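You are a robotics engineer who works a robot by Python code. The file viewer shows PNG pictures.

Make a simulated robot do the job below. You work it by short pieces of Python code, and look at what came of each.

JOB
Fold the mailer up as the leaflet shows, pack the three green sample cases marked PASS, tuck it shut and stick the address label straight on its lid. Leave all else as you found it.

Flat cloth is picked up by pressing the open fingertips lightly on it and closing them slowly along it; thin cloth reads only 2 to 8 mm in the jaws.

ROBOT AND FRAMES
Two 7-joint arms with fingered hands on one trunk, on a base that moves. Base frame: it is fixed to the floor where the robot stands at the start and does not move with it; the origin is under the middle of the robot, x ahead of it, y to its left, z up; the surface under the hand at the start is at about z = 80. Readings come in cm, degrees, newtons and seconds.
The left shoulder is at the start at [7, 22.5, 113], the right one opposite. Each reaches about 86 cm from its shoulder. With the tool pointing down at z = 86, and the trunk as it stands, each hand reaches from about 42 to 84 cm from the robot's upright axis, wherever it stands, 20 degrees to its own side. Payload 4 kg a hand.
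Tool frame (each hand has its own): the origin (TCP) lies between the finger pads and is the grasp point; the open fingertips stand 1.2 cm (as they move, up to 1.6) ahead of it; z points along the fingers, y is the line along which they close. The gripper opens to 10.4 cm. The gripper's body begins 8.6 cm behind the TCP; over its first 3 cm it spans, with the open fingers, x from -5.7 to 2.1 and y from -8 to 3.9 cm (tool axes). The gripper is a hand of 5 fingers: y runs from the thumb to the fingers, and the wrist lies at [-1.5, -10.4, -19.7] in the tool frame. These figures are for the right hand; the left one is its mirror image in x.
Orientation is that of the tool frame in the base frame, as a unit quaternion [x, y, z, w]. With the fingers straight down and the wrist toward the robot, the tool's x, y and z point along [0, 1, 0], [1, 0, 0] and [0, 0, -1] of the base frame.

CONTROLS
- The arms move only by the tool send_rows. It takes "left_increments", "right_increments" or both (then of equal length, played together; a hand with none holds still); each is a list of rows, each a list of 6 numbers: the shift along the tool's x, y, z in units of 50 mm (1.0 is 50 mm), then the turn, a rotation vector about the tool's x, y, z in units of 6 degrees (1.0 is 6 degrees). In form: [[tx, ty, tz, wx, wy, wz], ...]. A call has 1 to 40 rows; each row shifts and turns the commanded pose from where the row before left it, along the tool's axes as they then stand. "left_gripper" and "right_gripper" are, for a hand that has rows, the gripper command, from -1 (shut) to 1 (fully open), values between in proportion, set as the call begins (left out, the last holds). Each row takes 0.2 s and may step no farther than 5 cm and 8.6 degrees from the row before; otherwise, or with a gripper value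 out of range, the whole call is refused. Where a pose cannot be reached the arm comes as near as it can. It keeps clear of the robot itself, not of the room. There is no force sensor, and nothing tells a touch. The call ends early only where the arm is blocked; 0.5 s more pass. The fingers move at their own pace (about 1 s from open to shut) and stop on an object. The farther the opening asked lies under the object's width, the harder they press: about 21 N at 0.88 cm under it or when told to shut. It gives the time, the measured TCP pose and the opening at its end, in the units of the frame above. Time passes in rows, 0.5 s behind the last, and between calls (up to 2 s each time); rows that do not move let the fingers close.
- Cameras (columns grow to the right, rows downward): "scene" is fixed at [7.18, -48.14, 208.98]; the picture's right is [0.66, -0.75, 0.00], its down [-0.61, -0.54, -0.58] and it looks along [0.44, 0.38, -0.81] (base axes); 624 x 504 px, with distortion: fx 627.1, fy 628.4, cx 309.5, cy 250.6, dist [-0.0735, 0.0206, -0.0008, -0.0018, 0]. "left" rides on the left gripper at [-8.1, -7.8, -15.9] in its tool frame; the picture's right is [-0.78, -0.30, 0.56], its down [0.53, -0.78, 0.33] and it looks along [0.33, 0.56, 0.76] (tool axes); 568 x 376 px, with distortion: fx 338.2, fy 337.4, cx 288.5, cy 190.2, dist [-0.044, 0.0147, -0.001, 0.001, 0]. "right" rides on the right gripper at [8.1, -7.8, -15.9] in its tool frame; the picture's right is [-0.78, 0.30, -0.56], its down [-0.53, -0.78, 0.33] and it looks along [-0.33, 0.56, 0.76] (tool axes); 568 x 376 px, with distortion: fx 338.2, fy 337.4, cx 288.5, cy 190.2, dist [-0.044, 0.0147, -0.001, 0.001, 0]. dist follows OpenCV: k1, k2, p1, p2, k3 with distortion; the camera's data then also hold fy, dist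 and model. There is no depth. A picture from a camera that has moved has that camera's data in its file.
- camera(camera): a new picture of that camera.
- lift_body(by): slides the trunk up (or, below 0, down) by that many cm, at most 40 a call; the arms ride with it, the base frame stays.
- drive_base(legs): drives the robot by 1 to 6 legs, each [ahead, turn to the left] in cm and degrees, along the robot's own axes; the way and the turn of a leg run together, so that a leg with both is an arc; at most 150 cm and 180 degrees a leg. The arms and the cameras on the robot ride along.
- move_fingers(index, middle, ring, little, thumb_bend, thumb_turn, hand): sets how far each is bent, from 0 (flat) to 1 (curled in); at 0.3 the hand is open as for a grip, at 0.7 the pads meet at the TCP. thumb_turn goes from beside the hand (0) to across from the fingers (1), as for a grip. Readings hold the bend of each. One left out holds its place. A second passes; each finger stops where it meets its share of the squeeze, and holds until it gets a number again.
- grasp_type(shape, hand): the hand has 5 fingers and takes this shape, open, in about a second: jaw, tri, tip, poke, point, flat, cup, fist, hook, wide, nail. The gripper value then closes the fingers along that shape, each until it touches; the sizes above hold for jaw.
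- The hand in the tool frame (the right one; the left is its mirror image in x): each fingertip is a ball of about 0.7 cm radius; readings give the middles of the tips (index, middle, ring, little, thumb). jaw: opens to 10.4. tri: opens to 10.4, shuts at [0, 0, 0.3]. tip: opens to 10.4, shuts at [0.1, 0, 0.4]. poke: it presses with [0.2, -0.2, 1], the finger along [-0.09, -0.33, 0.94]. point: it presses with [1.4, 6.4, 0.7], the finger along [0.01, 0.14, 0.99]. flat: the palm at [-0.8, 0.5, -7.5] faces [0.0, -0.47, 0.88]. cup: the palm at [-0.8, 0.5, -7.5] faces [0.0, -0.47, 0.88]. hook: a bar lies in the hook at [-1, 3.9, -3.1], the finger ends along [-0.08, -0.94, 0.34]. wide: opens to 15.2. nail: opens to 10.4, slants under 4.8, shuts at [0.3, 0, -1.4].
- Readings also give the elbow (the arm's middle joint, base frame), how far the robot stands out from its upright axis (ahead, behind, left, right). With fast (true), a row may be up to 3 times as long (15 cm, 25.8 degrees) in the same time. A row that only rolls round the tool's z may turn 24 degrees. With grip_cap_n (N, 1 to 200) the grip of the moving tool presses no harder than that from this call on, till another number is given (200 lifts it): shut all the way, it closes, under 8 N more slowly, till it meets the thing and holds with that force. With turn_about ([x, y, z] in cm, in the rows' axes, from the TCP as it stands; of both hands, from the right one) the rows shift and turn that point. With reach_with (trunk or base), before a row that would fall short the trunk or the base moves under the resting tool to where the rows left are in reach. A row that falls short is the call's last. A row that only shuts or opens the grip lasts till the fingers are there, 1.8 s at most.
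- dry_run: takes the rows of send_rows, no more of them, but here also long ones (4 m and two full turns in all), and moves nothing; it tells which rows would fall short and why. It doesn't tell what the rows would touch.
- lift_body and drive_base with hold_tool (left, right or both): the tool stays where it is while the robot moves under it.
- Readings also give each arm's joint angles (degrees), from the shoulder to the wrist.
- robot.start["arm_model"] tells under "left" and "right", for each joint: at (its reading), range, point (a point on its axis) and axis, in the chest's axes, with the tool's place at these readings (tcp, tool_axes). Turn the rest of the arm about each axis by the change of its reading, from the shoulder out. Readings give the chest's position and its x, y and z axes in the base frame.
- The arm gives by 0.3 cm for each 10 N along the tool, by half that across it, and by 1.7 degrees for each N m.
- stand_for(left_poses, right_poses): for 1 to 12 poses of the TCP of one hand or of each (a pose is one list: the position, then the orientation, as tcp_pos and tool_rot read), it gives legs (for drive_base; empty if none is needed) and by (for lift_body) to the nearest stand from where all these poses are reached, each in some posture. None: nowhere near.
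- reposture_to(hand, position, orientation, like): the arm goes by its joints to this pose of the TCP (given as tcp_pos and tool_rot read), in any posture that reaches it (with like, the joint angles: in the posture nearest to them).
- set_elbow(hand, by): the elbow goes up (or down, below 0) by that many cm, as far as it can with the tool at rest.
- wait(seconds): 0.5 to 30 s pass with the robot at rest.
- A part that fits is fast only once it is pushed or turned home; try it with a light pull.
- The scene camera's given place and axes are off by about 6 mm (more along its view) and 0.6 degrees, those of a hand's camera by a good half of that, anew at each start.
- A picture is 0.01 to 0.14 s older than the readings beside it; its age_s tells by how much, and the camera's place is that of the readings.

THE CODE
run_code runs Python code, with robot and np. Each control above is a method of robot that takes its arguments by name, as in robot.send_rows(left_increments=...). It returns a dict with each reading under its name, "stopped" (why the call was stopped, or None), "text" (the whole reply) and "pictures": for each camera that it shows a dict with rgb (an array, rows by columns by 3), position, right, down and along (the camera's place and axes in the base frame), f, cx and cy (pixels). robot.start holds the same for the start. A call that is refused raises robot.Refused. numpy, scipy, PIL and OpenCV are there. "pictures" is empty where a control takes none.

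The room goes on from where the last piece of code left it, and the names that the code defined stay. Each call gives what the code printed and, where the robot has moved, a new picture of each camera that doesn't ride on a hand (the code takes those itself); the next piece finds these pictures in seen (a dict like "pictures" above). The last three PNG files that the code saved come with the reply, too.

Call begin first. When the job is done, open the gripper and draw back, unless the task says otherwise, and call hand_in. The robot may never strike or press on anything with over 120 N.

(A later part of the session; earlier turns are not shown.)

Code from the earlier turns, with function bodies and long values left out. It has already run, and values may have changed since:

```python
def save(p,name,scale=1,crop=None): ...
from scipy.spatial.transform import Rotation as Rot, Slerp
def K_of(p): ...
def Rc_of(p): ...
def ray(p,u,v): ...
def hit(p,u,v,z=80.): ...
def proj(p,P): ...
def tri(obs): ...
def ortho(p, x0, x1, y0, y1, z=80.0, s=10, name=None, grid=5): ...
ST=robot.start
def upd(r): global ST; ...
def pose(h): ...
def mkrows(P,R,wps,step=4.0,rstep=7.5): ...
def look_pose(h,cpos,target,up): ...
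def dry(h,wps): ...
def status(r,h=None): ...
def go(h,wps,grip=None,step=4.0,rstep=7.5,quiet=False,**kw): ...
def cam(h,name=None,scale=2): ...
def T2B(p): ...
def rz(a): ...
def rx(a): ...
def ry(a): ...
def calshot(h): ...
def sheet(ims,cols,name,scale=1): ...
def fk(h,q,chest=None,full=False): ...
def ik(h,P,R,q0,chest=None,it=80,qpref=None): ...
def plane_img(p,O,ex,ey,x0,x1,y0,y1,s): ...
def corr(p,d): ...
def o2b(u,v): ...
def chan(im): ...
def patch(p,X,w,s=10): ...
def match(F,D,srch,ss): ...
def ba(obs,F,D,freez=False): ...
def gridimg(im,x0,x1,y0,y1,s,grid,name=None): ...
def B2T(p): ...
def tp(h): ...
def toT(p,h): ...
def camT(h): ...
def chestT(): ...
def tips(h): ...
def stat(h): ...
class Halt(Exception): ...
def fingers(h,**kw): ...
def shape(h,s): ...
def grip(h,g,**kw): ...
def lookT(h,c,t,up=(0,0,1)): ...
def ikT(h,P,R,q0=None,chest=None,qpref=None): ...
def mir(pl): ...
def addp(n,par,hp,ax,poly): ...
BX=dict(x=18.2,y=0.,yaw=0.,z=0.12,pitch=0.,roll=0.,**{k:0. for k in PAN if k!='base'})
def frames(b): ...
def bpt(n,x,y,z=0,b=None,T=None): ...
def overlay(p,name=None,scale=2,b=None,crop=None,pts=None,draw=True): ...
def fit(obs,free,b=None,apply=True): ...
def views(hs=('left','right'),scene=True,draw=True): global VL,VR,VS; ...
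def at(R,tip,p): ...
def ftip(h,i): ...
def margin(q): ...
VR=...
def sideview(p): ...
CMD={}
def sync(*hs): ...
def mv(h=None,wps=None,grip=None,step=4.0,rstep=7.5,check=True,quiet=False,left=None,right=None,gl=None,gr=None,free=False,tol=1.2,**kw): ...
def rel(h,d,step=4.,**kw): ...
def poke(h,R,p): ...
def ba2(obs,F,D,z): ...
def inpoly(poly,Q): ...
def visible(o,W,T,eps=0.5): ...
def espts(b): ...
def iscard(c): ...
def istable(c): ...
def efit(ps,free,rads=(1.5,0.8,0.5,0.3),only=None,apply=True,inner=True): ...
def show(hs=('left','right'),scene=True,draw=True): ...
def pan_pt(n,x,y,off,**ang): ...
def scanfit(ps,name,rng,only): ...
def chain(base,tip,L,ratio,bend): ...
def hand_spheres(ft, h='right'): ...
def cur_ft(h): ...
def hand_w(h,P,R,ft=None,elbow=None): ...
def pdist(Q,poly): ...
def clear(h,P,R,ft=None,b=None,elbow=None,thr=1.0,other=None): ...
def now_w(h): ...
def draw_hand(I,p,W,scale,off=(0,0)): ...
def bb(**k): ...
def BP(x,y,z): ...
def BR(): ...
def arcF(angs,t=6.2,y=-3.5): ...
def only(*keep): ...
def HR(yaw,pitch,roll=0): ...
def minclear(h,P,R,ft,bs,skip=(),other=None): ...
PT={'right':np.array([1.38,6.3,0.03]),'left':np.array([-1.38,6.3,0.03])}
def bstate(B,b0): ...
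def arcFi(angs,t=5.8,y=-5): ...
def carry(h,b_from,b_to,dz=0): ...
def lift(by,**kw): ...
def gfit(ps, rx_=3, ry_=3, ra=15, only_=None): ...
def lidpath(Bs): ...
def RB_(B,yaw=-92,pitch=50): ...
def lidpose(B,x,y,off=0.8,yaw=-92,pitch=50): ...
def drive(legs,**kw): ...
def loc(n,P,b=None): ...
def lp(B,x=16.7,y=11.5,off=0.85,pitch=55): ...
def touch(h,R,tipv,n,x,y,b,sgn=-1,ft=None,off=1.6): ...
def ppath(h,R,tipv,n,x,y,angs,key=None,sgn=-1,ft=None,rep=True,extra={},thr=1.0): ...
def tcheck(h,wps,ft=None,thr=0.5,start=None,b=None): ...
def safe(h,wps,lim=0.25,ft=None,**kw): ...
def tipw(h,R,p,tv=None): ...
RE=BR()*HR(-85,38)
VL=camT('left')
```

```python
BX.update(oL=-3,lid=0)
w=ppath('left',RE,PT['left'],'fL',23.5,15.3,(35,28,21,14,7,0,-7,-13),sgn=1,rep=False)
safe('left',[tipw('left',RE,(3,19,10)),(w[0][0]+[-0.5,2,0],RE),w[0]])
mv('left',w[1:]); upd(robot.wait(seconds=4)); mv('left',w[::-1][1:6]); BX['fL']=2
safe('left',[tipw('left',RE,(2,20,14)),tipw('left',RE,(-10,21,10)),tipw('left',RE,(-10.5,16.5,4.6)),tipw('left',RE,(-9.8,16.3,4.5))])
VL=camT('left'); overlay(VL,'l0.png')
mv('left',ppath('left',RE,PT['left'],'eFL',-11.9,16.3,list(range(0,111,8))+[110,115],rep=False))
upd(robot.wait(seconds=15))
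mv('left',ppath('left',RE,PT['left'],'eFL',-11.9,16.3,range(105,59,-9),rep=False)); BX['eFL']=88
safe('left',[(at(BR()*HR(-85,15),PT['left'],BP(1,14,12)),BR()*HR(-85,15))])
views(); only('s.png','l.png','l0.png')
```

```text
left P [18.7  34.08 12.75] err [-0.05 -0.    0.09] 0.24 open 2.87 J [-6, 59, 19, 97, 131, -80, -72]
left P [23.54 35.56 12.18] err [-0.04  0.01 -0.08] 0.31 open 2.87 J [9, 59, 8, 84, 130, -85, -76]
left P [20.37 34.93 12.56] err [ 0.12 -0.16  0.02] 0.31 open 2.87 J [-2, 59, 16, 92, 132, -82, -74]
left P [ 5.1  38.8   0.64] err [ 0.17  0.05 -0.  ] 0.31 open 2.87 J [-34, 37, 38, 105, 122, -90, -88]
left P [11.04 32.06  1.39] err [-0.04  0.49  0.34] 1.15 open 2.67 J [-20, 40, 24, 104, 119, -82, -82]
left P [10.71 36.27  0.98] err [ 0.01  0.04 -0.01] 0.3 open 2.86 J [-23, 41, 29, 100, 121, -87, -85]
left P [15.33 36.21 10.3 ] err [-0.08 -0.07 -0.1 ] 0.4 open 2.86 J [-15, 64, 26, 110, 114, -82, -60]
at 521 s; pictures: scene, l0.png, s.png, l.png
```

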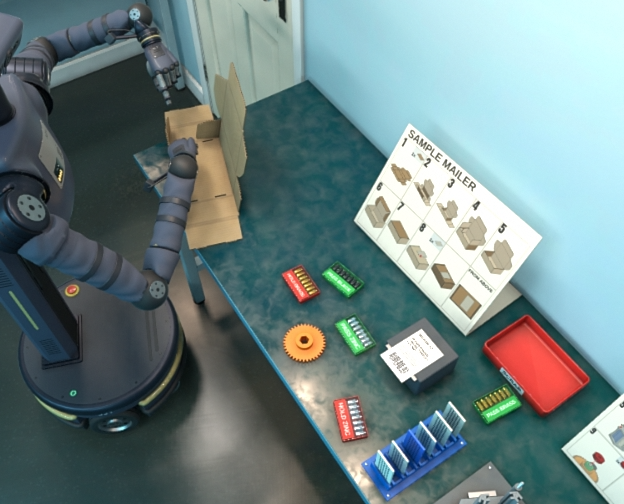

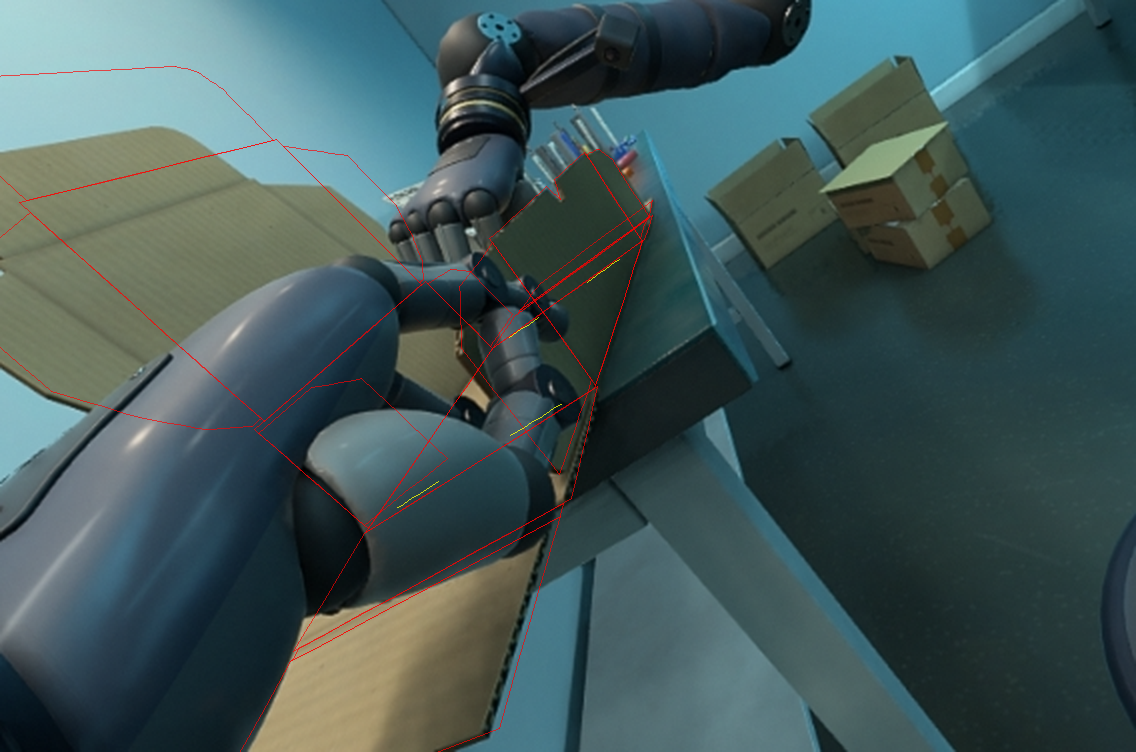

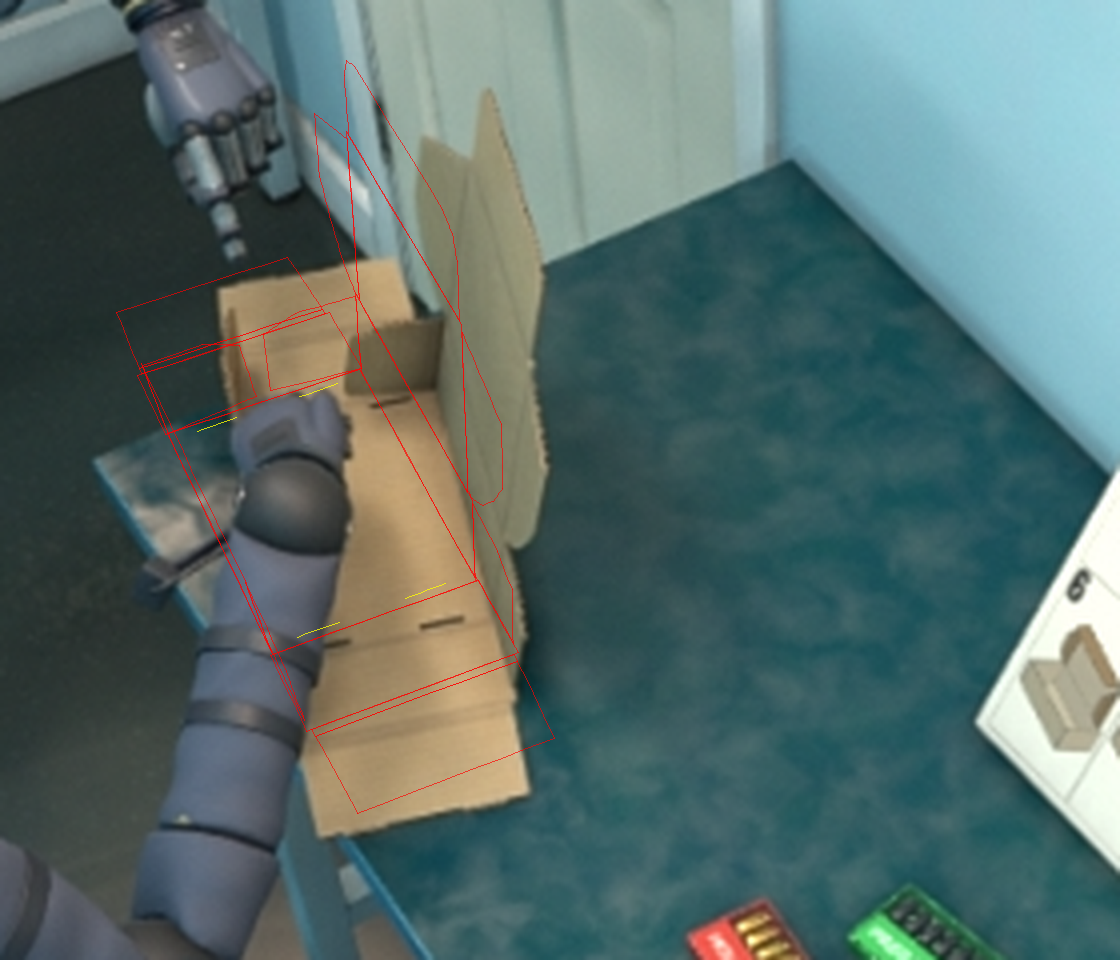

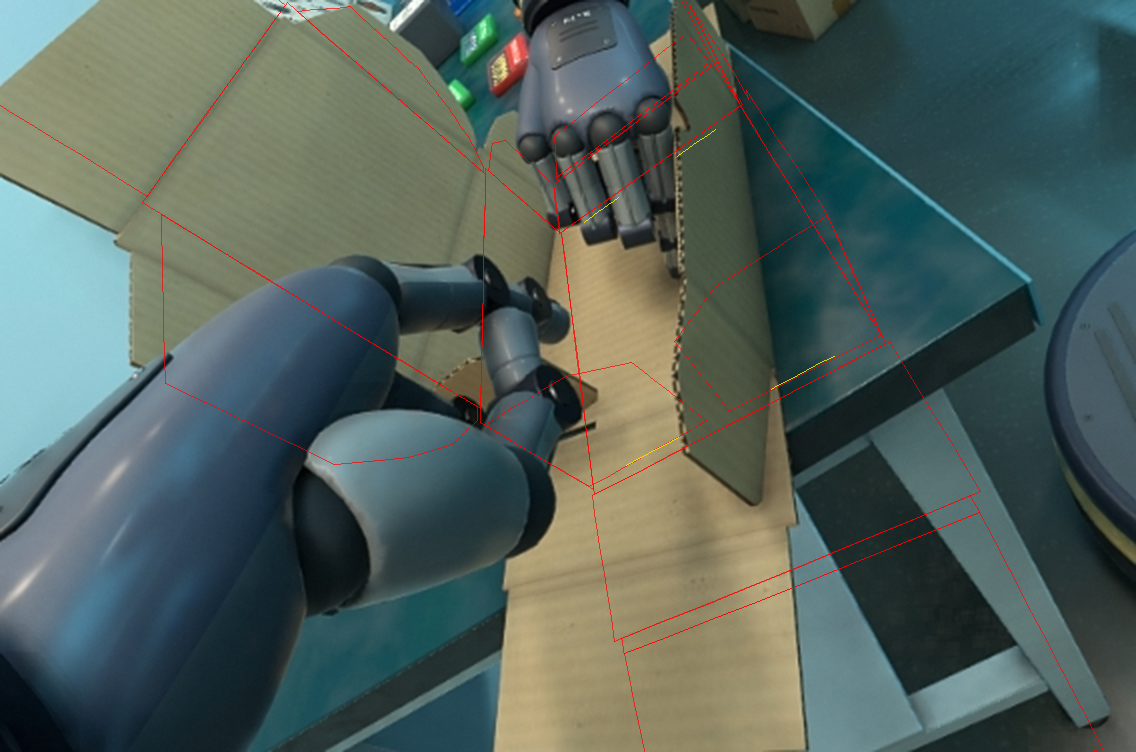

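```python
print(tp('right')[0]-CMD['right'][0],ftip('right',0),tips('right')[0])
fit([(VS,'iR',-6.87,-26.65,319+440,837+160,4),(VS,'iR',6.87,-26.65,528+440,794+160,4),(VS,'iL',6.87,26.65,396+440,259+160,4),(VS,'iL',-6.87,26.65,218+440,290+160,4),(VS,'base',3.9,-10.9,441+440,623+160,4),(VS,'base',3.9,10.9,390+440,402+160,4)],['x','y','yaw'])
BX.update(eFL=15,F=92,B=80,lid=-5)
fit([(VL,'eFL',-7.7,18.2,757,503,2),(VL,'eFL',-12.9,18.2,686,452,2),(VL,'F',-14.75,1,678,128,2),(VL,'oL',-7.55,18.85,797,524,2),(VL,'oL',7.55,18.85,503,589,2),(VL,'fL',26.45,16.95,131,362,2),(VL,'lid',29.3,10.5,117,232,2),(VS,'tuck',36.25,8.5,488+440,88+160,4),(VS,'B',14.8,11.3,441+440,318+160,4),(VS,'eBL',7.7,18.2,346+440,394+160,4),(VS,'fL',26.45,16.95,424+440,137+160,4)],['F','eFL','oL','B','lid','fL','eBL'])
show(('left','right')); print(loc('base',tips('right')[0]))
```

```text
[ 0.14693869 -0.05926687  0.47551214] [0.19 0.31 0.3 ] [10.80844494 16.73702231  1.01457182]
{'x': np.float64(13.06), 'y': np.float64(13.76), 'yaw': np.float64(-18.32)} res [-0.4 -0.3  0.1 -0.6  0.2  0.9  0.3  1.1 -0.  -0.5 -0.1 -0.1]
{'F': np.float64(92.28), 'eFL': np.float64(10.84), 'oL': np.float64(1.32), 'B': np.float64(77.98), 'lid': np.float64(1.55), 'fL': np.float64(17.69), 'eBL': np.float64(95.44)} res [ 0.5  5.5  0.2  1.8  0.5 -1.3 -0.2  0.3 -0.6  1.1 -2.6 -0.9 -1.8  1.4
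 -3.1 -1.6  1.1 -1.8 -0.5  0.2 -2.2 -1.8]
[-3.07679902  2.11400734  0.91457182]
at 521 s; pictures: s.png, l.png, r.png
```

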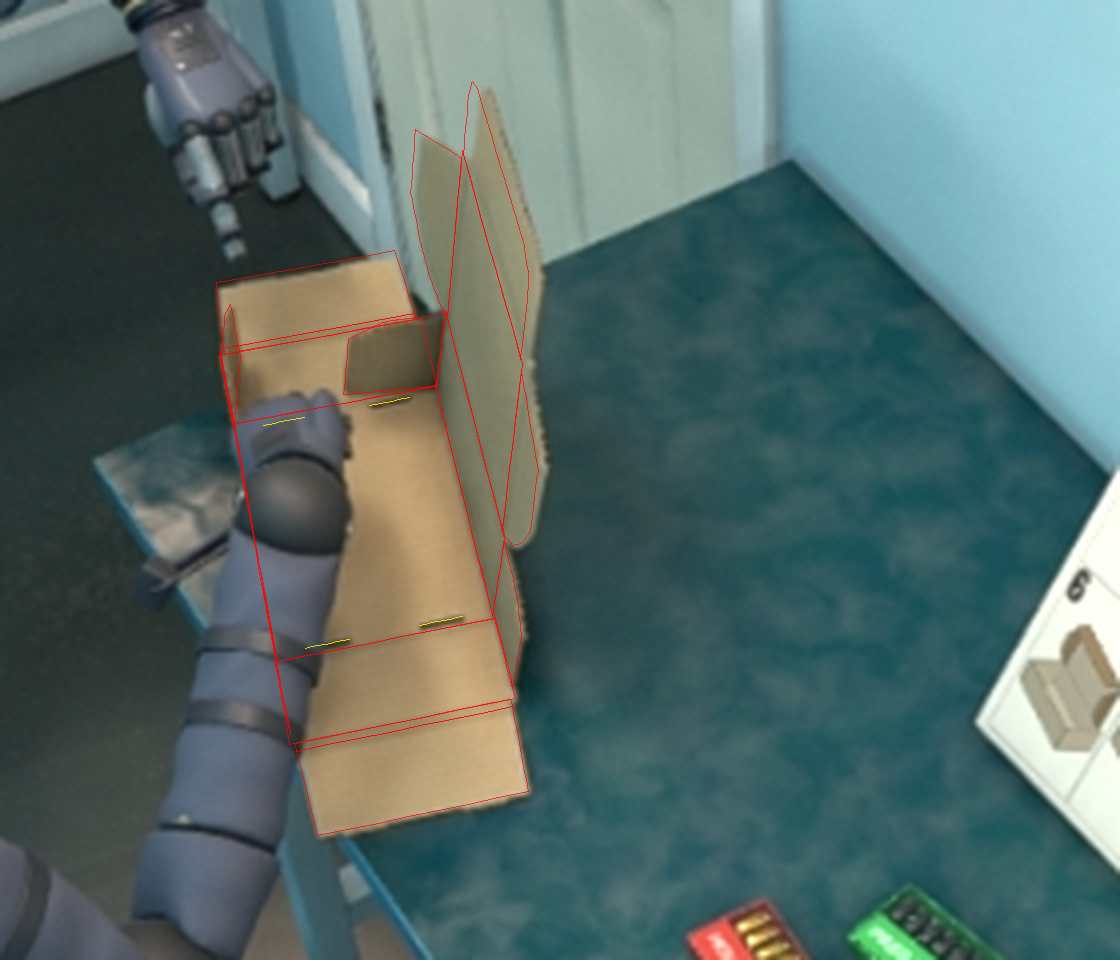

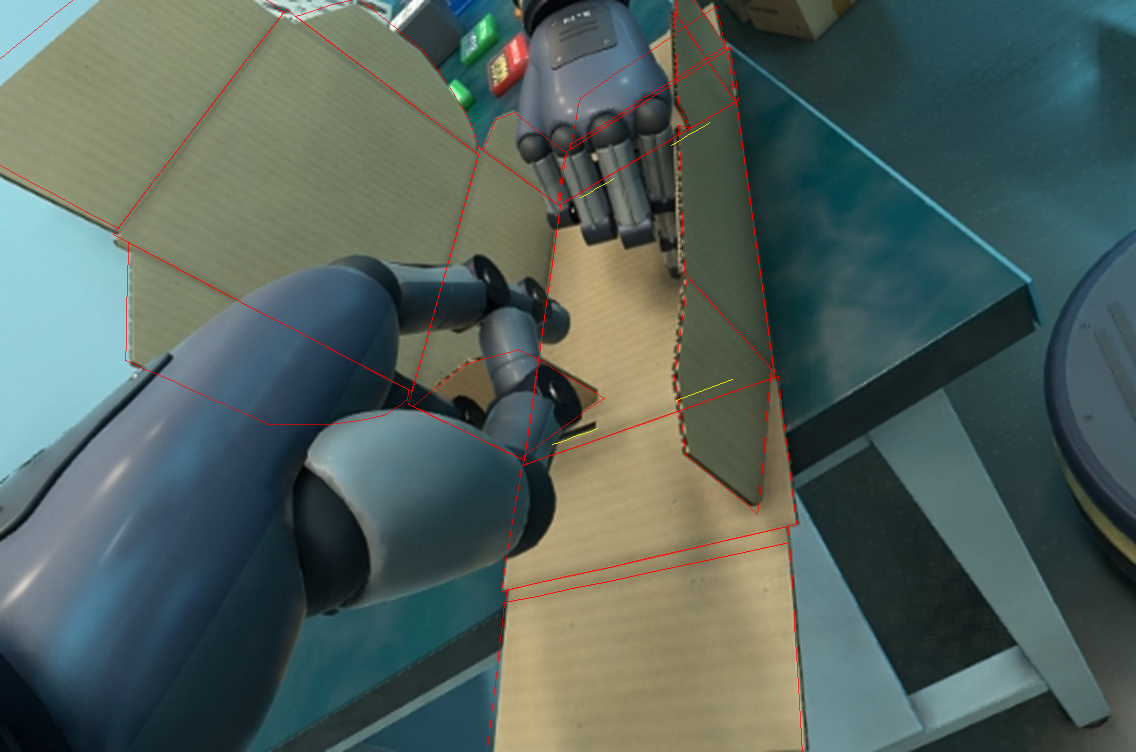

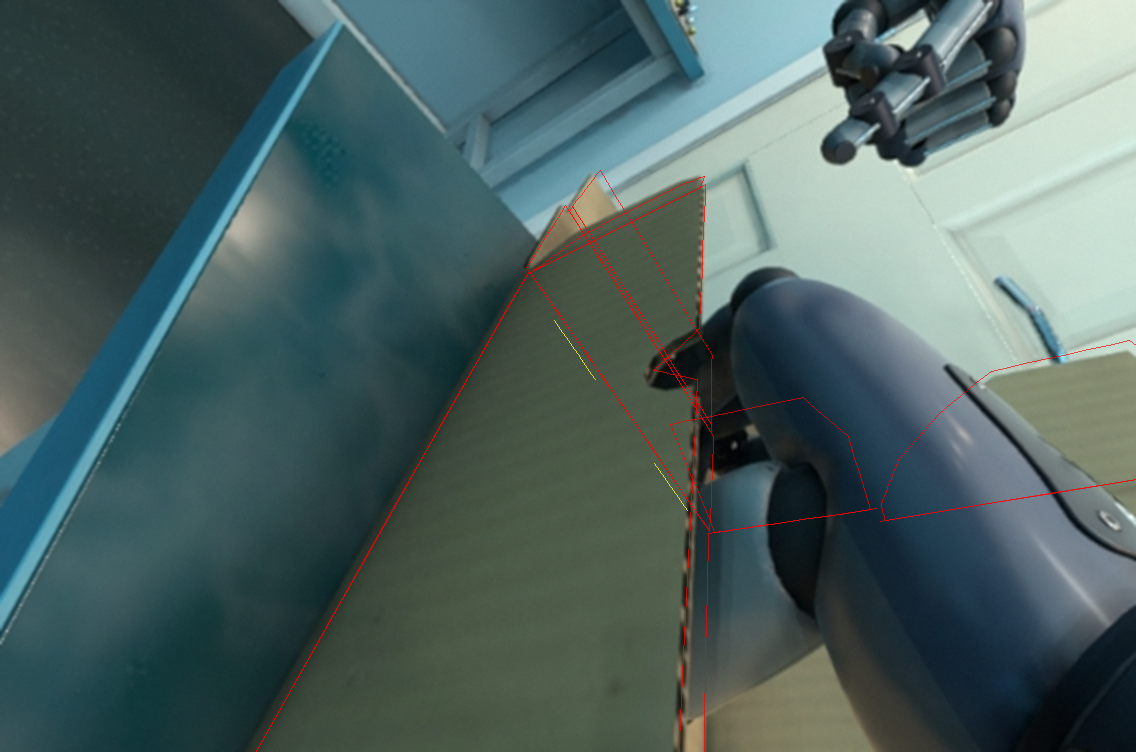

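```python
BX['oL']=-3
P,R=CMD['right']; print(clear('right',P,R,thr=1))
mv('right',[(P+BR().apply([1.5,0,2]),R),(P+BR().apply([1.5,-1,11]),R)],step=2)
RH=BR()*HR(90,0)
safe('right',[(BP(-1.5,-3,14),RH)])
shape('right','jaw'); grip('right',0.8); upd(robot.wait(seconds=2)); print(ST['right_fingertips'])
views(); 
BX0=dict(BX)
efit([VS,VL,VR],['x','y','yaw'],only=['oR','iR','sR','base'],rads=(0.8,0.5,0.3)); show(); 
hold=(BP(-1.2,-2.5,0.75),RH); print(clear('right',*hold,thr=2),ikT('right',*hold)[0].round())
```

```text
{'idxT/base': -0.36, 'idxT/table': -0.16, 'idx/F': 0.13, 'thb/F': 0.31, 'palm/F': 0.46}
right P [11.96 14.96 11.64] err [ 0.14 -0.01 -0.13] 0.23 open 0.0 J [49, 10, -53, 108, 66, -67, -34]
right P [10.66 11.4  13.93] err [-0.04  0.02 -0.07] 0.23 open 0.0 J [61, 6, -54, 101, 72, -88, -13]
[[0.65, 5.36, 0.37], [-1.14, 5.38, 0.44], [-2.73, 5.47, -0.02], [-4.3, 5.28, -1.73], [0.06, -5.56, 0.38]]
{'x': 12.9, 'y': 13.52, 'yaw': -17.87} n [112, 98, 20] med 0.55
{'midT/base': -0.59, 'thbT/base': -0.55, 'idxT/base': -0.52, 'midT/table': -0.39, 'thbT/table': -0.35, 'idxT/table': -0.32, 'rngT/base': -0.13, 'rngT/table': 0.07, 'mid/base': 0.95, 'idx/base': 1.01, 'mid/table': 1.15, 'idx/table': 1.21, 'rng/base': 1.51, 'litT/base': 1.58, 'thb/base': 1.68, 'rng/table': 1.71, 'litT/table': 1.78, 'thb/table': 1.88} [ 61.  14. -76.  96.  73. -63. -18.]
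at 528 s; pictures: scene, s.png, l.png, r.png
```

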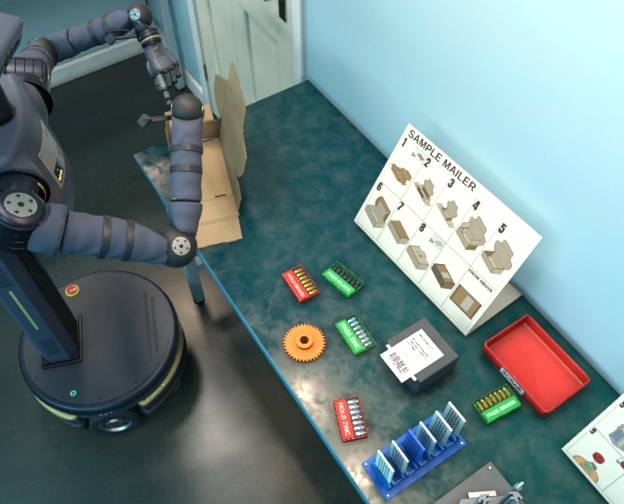

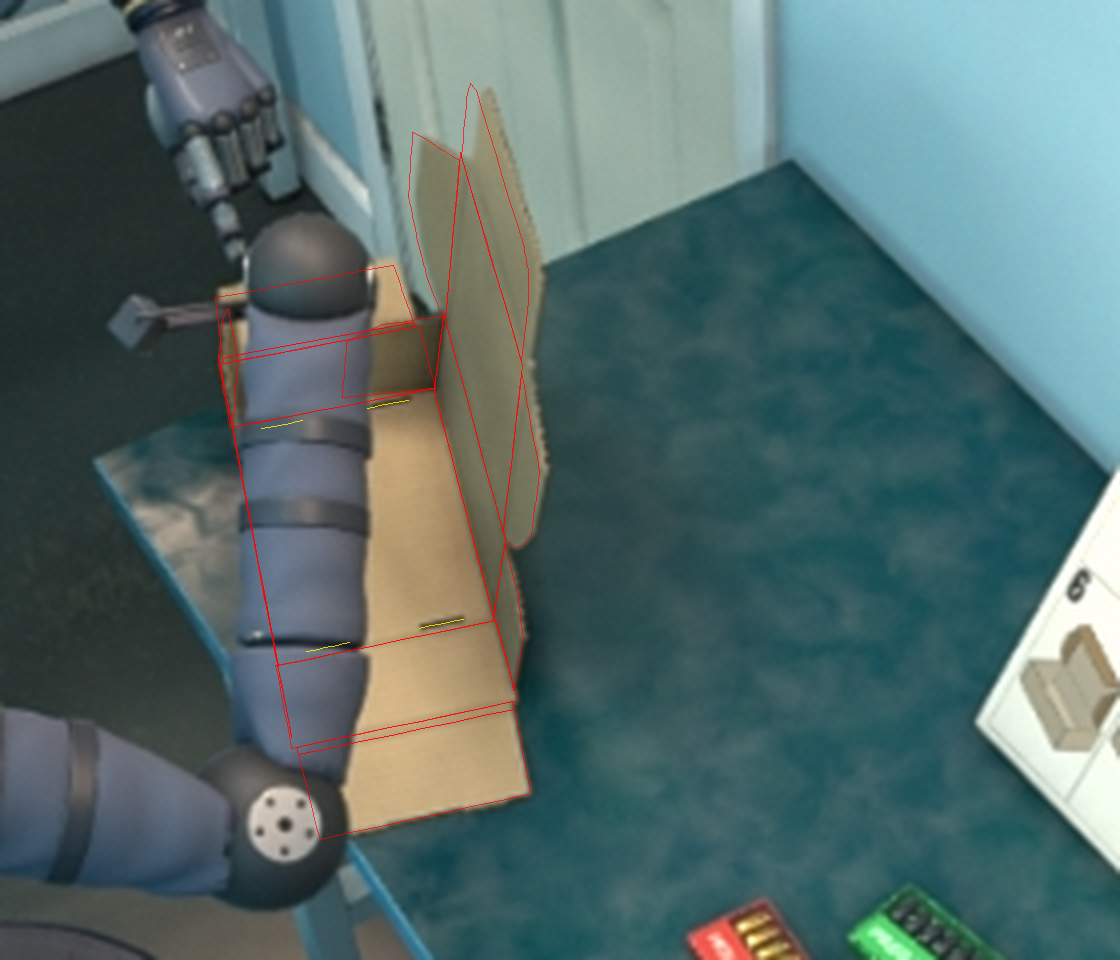

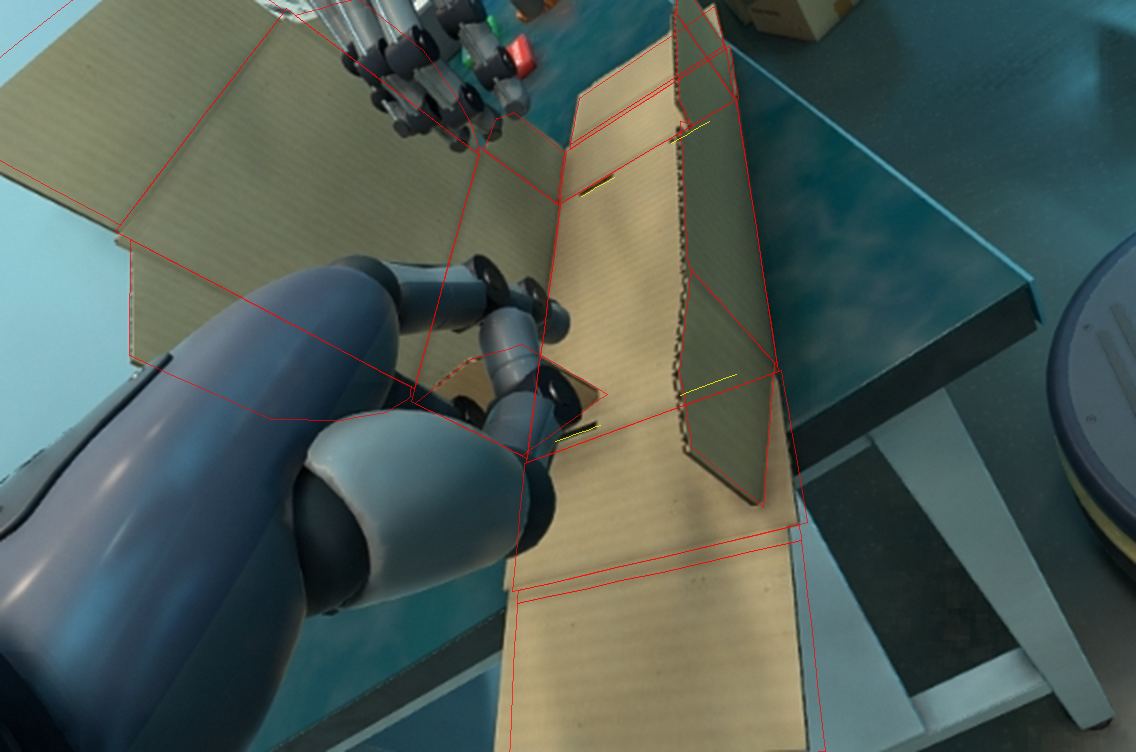

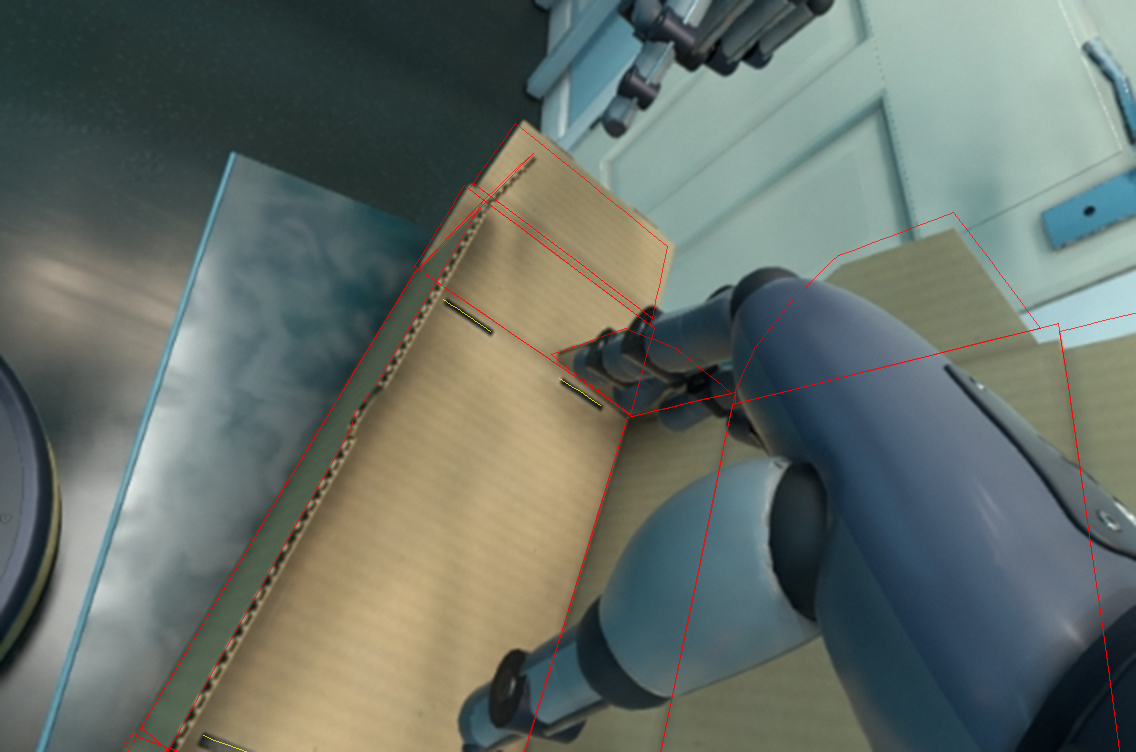

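```python
BX.update(x=12.98,y=13.65,yaw=-18.1,lid=-1.5,oL=-1,F=91.5,eFL=11)
hold=(BP(-1.0,-2.5,0.75),RH)
safe('right',[(hold[0]+[0,0,1.8],RH)]); mv('right',[hold],step=0.4); print(tips('right').round(2))
RF=BR()*HR(-88,12)
w=ppath('left',RF,PT['left'],'F',-13.0,8.7,(104,96,90,84,78,72,66,62),sgn=1,thr=1.5)
safe('left',[(w[0][0]+[0,0,5],RF),w[0]])
mv('left',w[1:]); upd(robot.wait(seconds=2.5)); mv('left',w[::-1][1:6]); BX['F']=78
rel('left',[0,0,5],free=True)
views(); only('l.png','r.png')
```

```text
right P [11.38 11.59  2.46] err [ 0.13  0.   -0.09] 0.23 open 9.61 J [50, 9, -60, 97, 64, -77, -22]
right P [11.4  11.52  1.38] err [ 0.14 -0.06  0.63] 0.91 open 9.48 J [49, 9, -60, 96, 64, -76, -23]
[[12.52 16.72  0.87]
 [14.07 16.36  1.14]
 [15.69 15.87  1.5 ]
 [17.11 15.18  3.21]
 [ 9.75  6.39  0.98]]
F margin 26.8 {'thb/eFL': (-0.25, 104), 'thbT/eFL': (-0.2, 104), 'idxT/F': (-0.0, 90), 'idx/F': (0.0, 104), 'thbT/F': (0.34, 104), 'idx/eFL': (0.98, 104), 'idxT/eFL': (1.38, 96)}
left P [14.22 29.09  3.86] err [ 0.09  0.13 -0.09] 0.1 open 2.86 J [7, 64, -8, 108, 110, -77, -68]
left P [10.   30.32  4.27] err [ 0.07 -0.02  0.09] 0.25 open 3.13 J [-12, 69, 6, 117, 113, -72, -68]
left P [12.4  29.37  4.34] err [-0.11 -0.12 -0.08] 0.2 open 2.96 J [1, 67, -4, 113, 112, -74, -67]
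left P [12.35 29.59  9.41] err [-0.16  0.09 -0.01] 0.25 open 2.95 J [4, 70, 0, 115, 116, -77, -62]
at 539 s; pictures: scene, l.png, r.png
```

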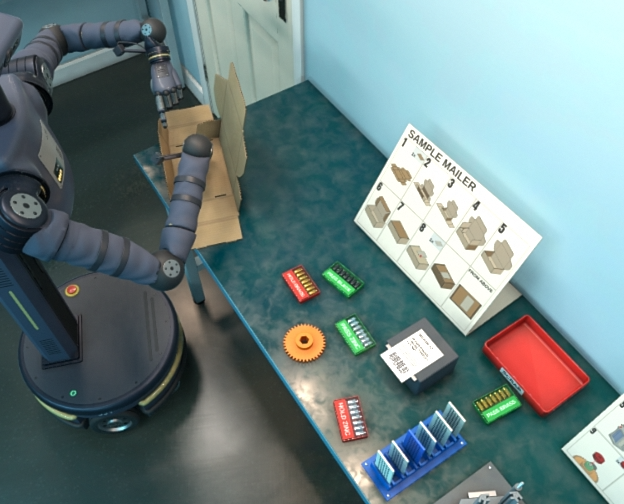

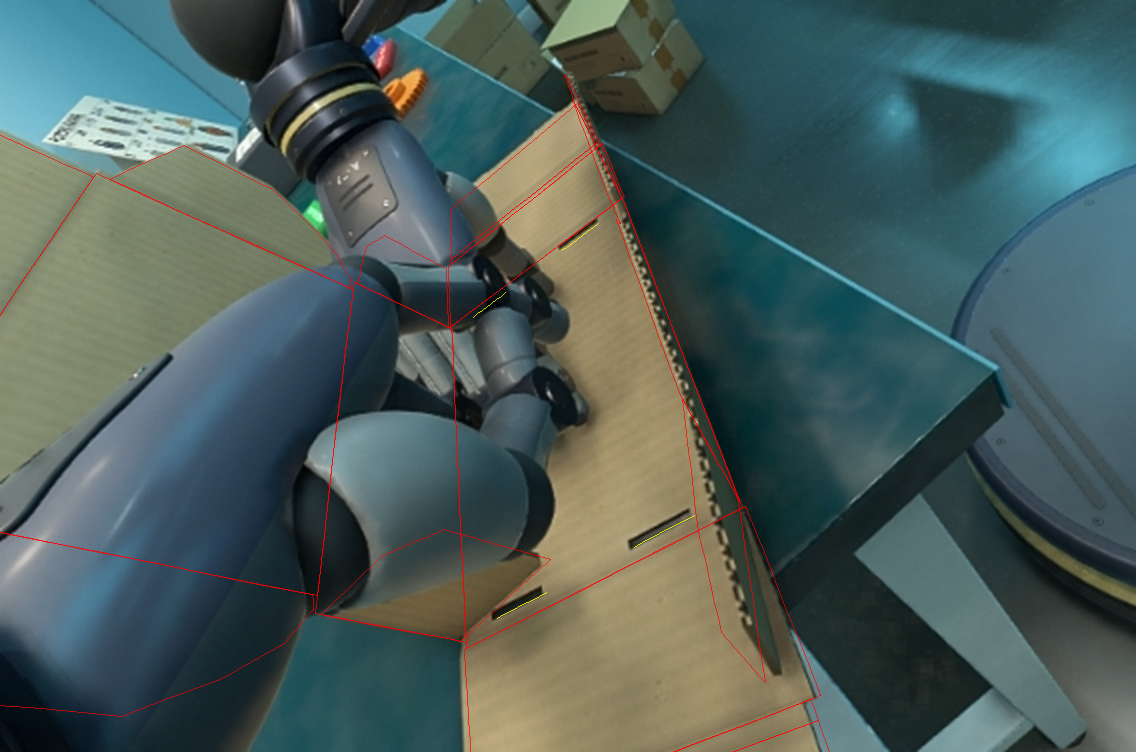

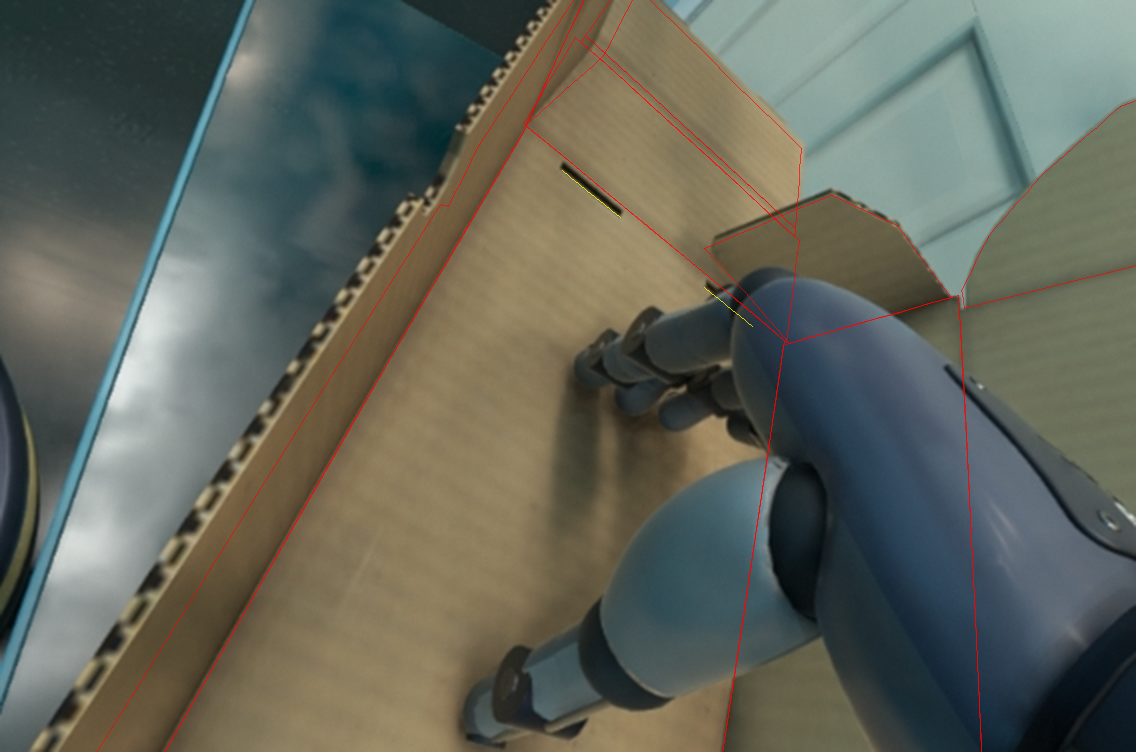

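```python
BX.update(F=74,eFL=7)
RE=BR()*HR(-72,28)
ppath('left',RE,PT['left'],'eFL',-10.2,16.5,range(0,121,20),extra=dict(F=82),thr=1.3)
def earL(angs,F=82): return ppath('left',RE,PT['left'],'eFL',-10.2,16.5,angs,extra=dict(F=F),rep=False)
w=earL([-8],74)
safe('left',[tipw('left',RF,(-8,20,12)),tipw('left',RE,(-11.5,18,9)),tipw('left',RE,(-11,16.8,3)),w[0]])
ims=[]
mv('left',earL([4],76)+earL([12],78)+earL([20,30,40],82)); BX.update(F=82,eFL=40); views(); ims+=[overlay(VR,None,1.4),overlay(VL,None,1.4)]
sheet(ims,2,'c.png'); only('c.png')
```

```text
eFL margin 30.3 {'idx/eFL': (-0.0, 0), 'idxT/eFL': (0.02, 0)}
left P [ 9.9  37.88 -0.63] err [0.15 0.04 0.08] 0.16 open 2.95 J [-26, 41, 32, 105, 112, -86, -81]
left P [14.47 35.85  0.36] err [0.02 0.03 0.04] 0.12 open 2.93 J [-16, 45, 24, 100, 112, -83, -78]
at 543 s; pictures: scene, c.png
```

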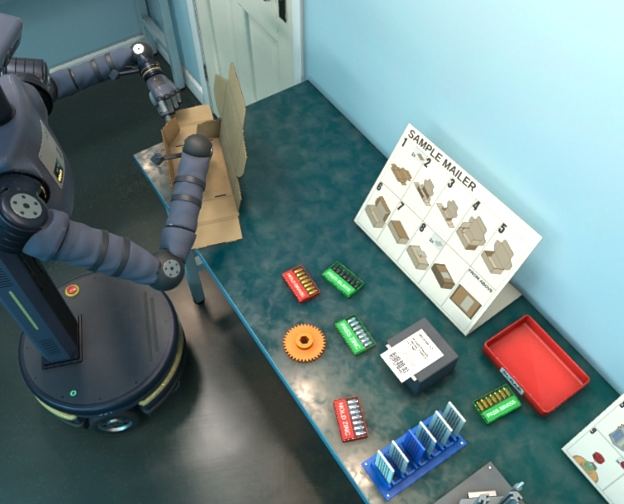

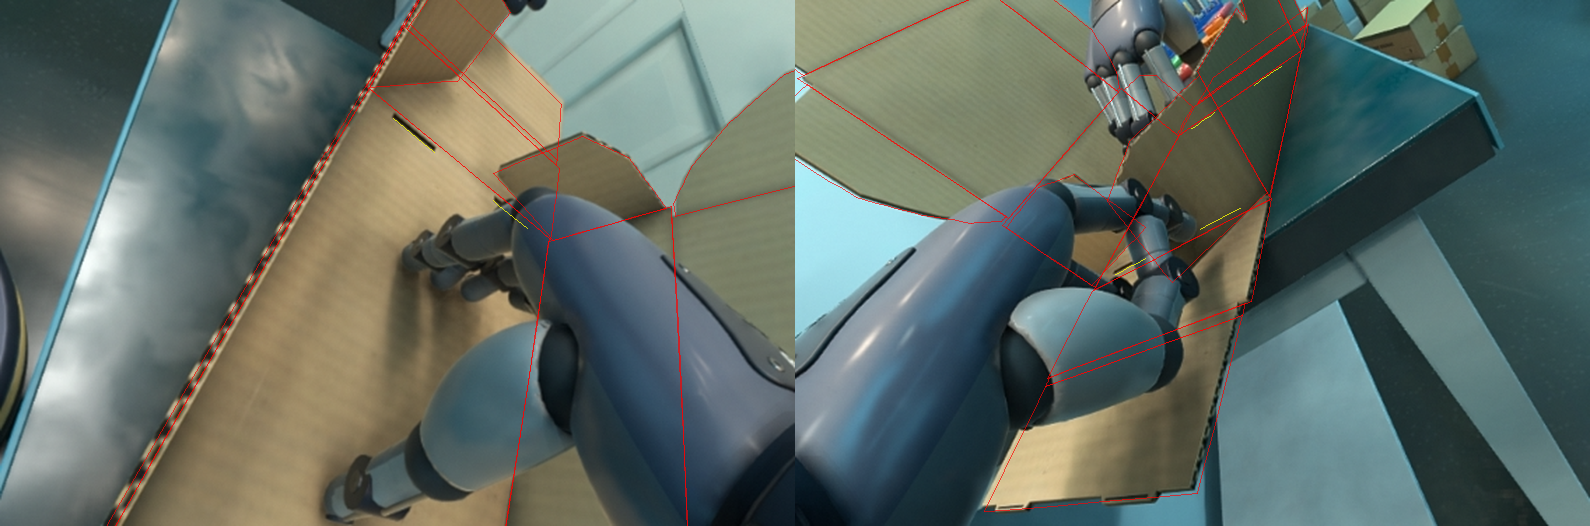

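```python
ims=[]
mv('left',earL(range(48,81,8),83)); BX.update(F=83,eFL=80); VR=camT('right'); ims+=[overlay(VR,None,1.4)]
mv('left',earL([88,96,104,109,113],84)); upd(robot.wait(seconds=15)); BX.update(F=84,eFL=113); VR=camT('right'); ims+=[overlay(VR,None,1.4)]
mv('left',earL(range(104,59,-9),82)); BX.update(F=80,eFL=87)
safe('left',[tipw('left',RE,(-2,19,6)),tipw('left',BR()*HR(-90,5),(2,14.5,12))])
views(); sheet(ims,2,'c.png'); only('c.png','l.png','r.png'); show(scene=False)
```

```text
left P [15.74 32.23  0.58] err [-0.01 -0.21  0.02] 0.18 open 2.93 J [-11, 45, 18, 102, 109, -80, -74]
left P [14.89 29.58  0.57] err [-0.09  0.03  0.08] 0.13 open 2.93 J [-10, 44, 15, 105, 106, -77, -71]
left P [15.48 33.44  0.6 ] err [-0.09 -0.11  0.03] 0.18 open 2.96 J [-13, 46, 20, 101, 110, -80, -75]
left P [22.65 32.18 11.66] err [ 0.   -0.17  0.18] 0.19 open 2.97 J [36, 56, -13, 92, 103, -101, -64]
at 564 s; pictures: scene, c.png, l.png, r.png
```

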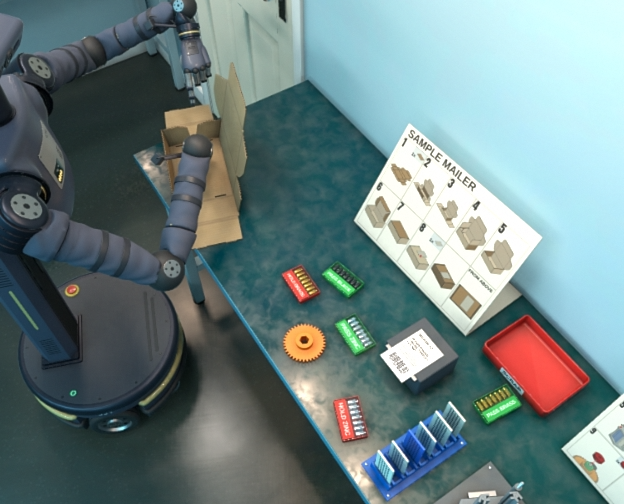

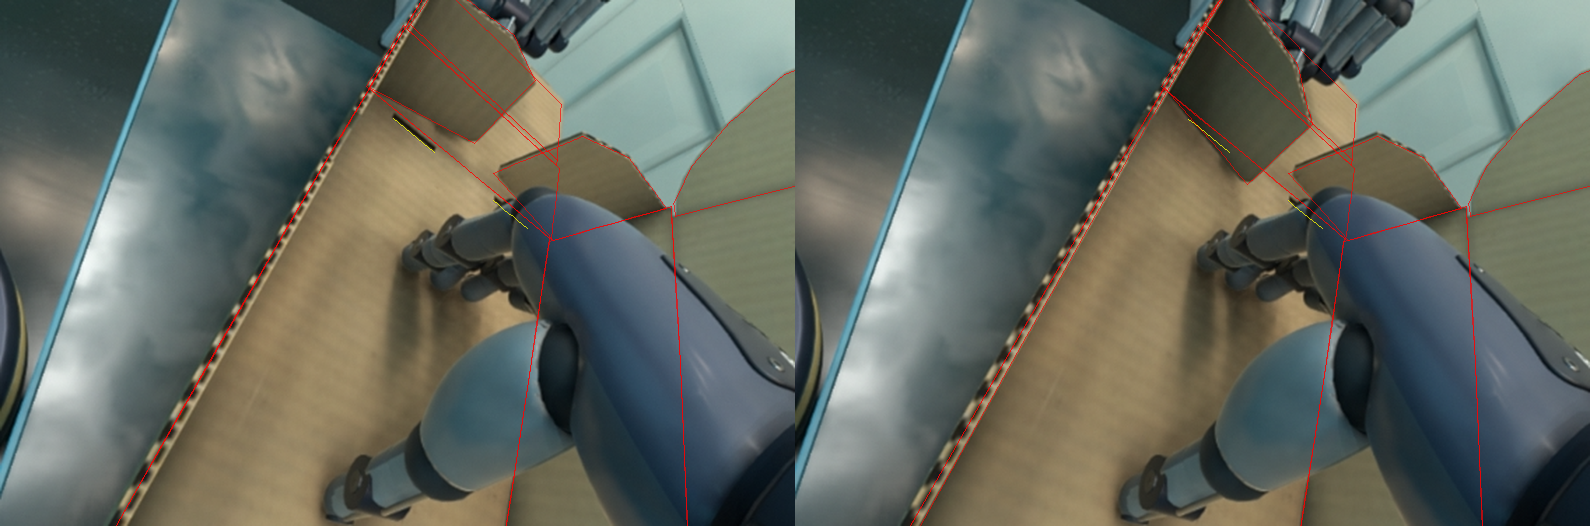

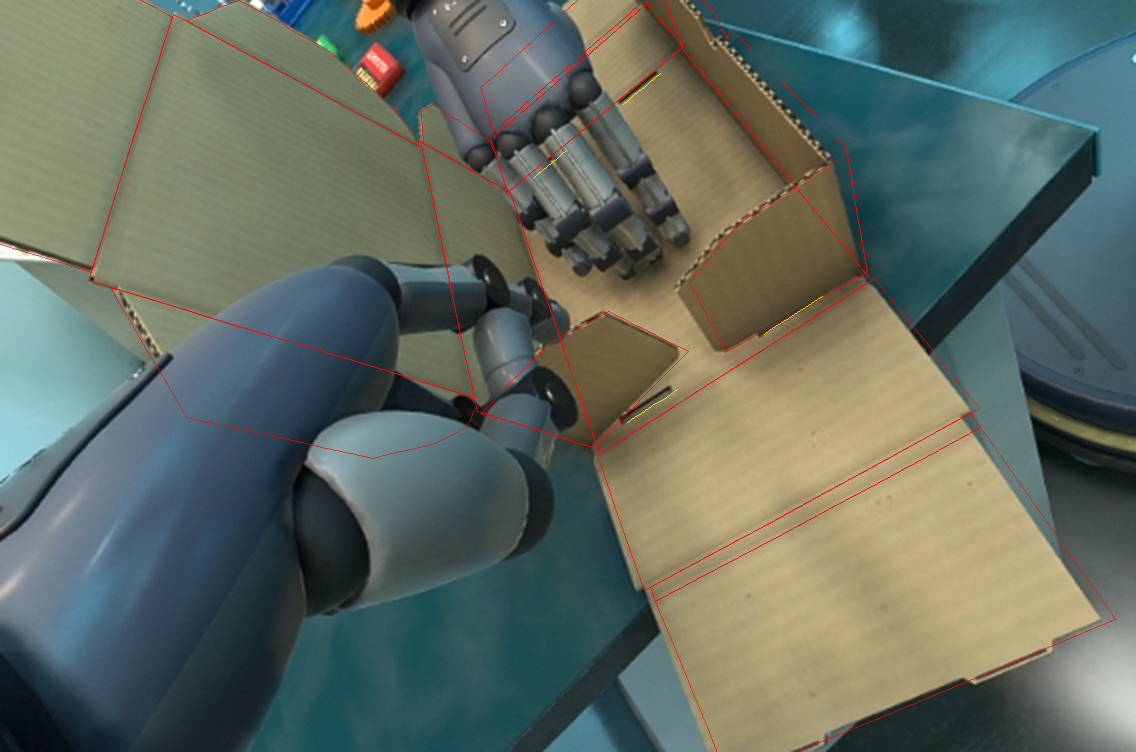

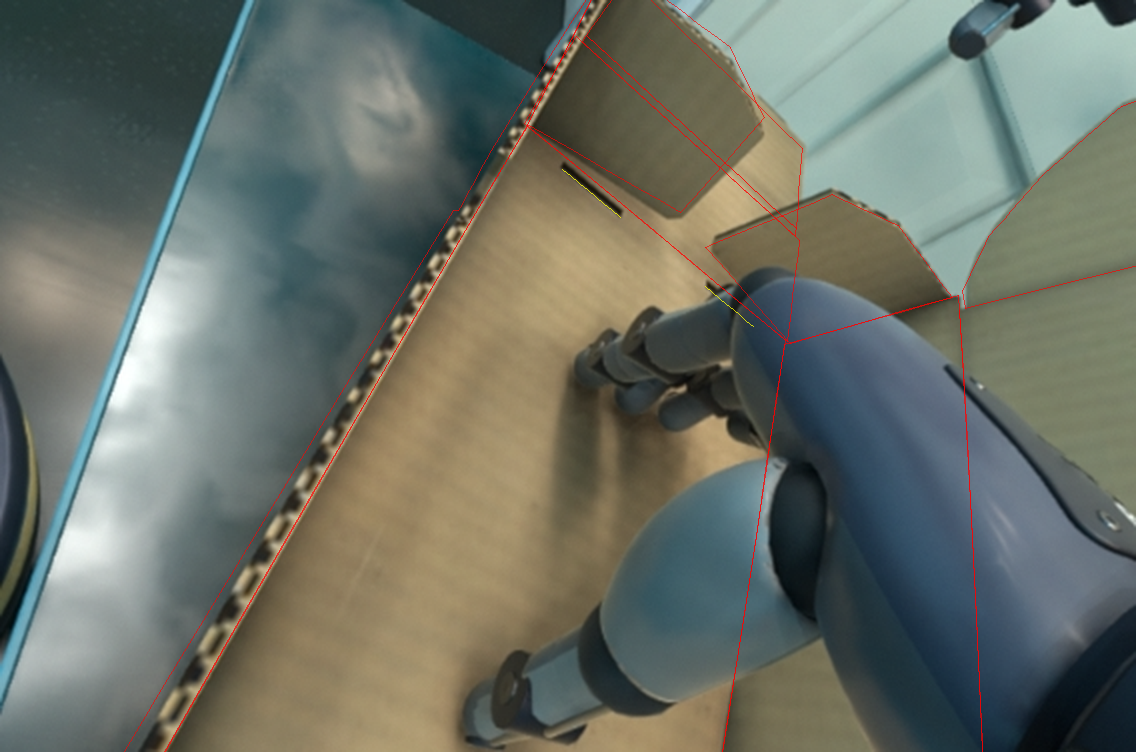

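```python
BX.update(F=83,eFL=88.5,eBL=94)
rel('right',[0,0,2],quiet=True); safe('right',[(BP(-1,-3,12),RH),(BP(-2,-22,14),BR()*HR(80,15))])
shape('right','point'); fingers('right',thumb_bend=1,thumb_turn=1)
RHL=BR()*HR(-90,0)
safe('left',[(BP(-1,12,16),RHL)])
shape('left','jaw'); grip('left',0.8); upd(robot.wait(seconds=2)); print(ST['left_fingertips'],ST['right_fingertips'])
hold=(BP(-1.0,1.5,0.8),RHL)
safe('left',[(hold[0]+[0,0,13],RHL),(hold[0]+[0,0,1.8],RHL)]); mv('left',[hold],step=0.4); print(tips('left').round(2))
views(); only('s.png','l.png','r.png')
RER=BR()*HR(72,28)
ppath('right',RER,PT['right'],'eFR',-10.2,-16.5,range(0,121,20),extra=dict(F=84),thr=1.3)
RER2=BR()*HR(90,28)
_=ppath('right',RER2,PT['right'],'eBR',10.4,-16.5,range(0,121,20),extra=dict(B=84),thr=1.3)
```

```text
right P [ 4.24 -6.46 14.22] err [-0.01  0.18  0.22] 0.46 open 9.55 J [40, 39, -28, 121, 88, -79, -24]
left P [15.64 25.26 15.97] err [-0.12 -0.11 -0.03] 0.26 open 2.97 J [40, 54, -17, 112, 102, -100, -42]
[[-0.57, 5.4, 0.3], [1.04, 5.38, 0.41], [2.78, 5.53, 0.04], [4.18, 4.97, -1.61], [0.07, -5.38, 0.32]] [[1.37, 6.23, 0.01], [-1.06, -0.67, -5.69], [-2.48, -1.02, -6.22], [-3.82, -0.99, -6.63], [1.15, 3.59, -3.35]]
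left P [12.58 15.34  2.42] err [ 0.09 -0.05 -0.18] 0.17 open 9.33 J [31, 43, -32, 114, 82, -84, -42]
left P [12.32 15.38  1.29] err [-0.17 -0.01  0.49] 0.95 open 9.29 J [29, 43, -32, 113, 81, -82, -43]
[[10.1  10.42  1.06]
 [11.73  9.81  1.11]
 [13.24  9.26  1.35]
 [14.71  9.36  2.89]
 [14.07 20.46  0.89]]
eFR margin 17.7 {'idxT/eFR': (0.01, 0), 'idx/eFR': (0.04, 0)}
eBR margin 38.6 {'idx/eBR': (0.0, 0), 'idxT/eBR': (0.04, 20)}
at 578 s; pictures: scene, s.png, l.png, r.png
```

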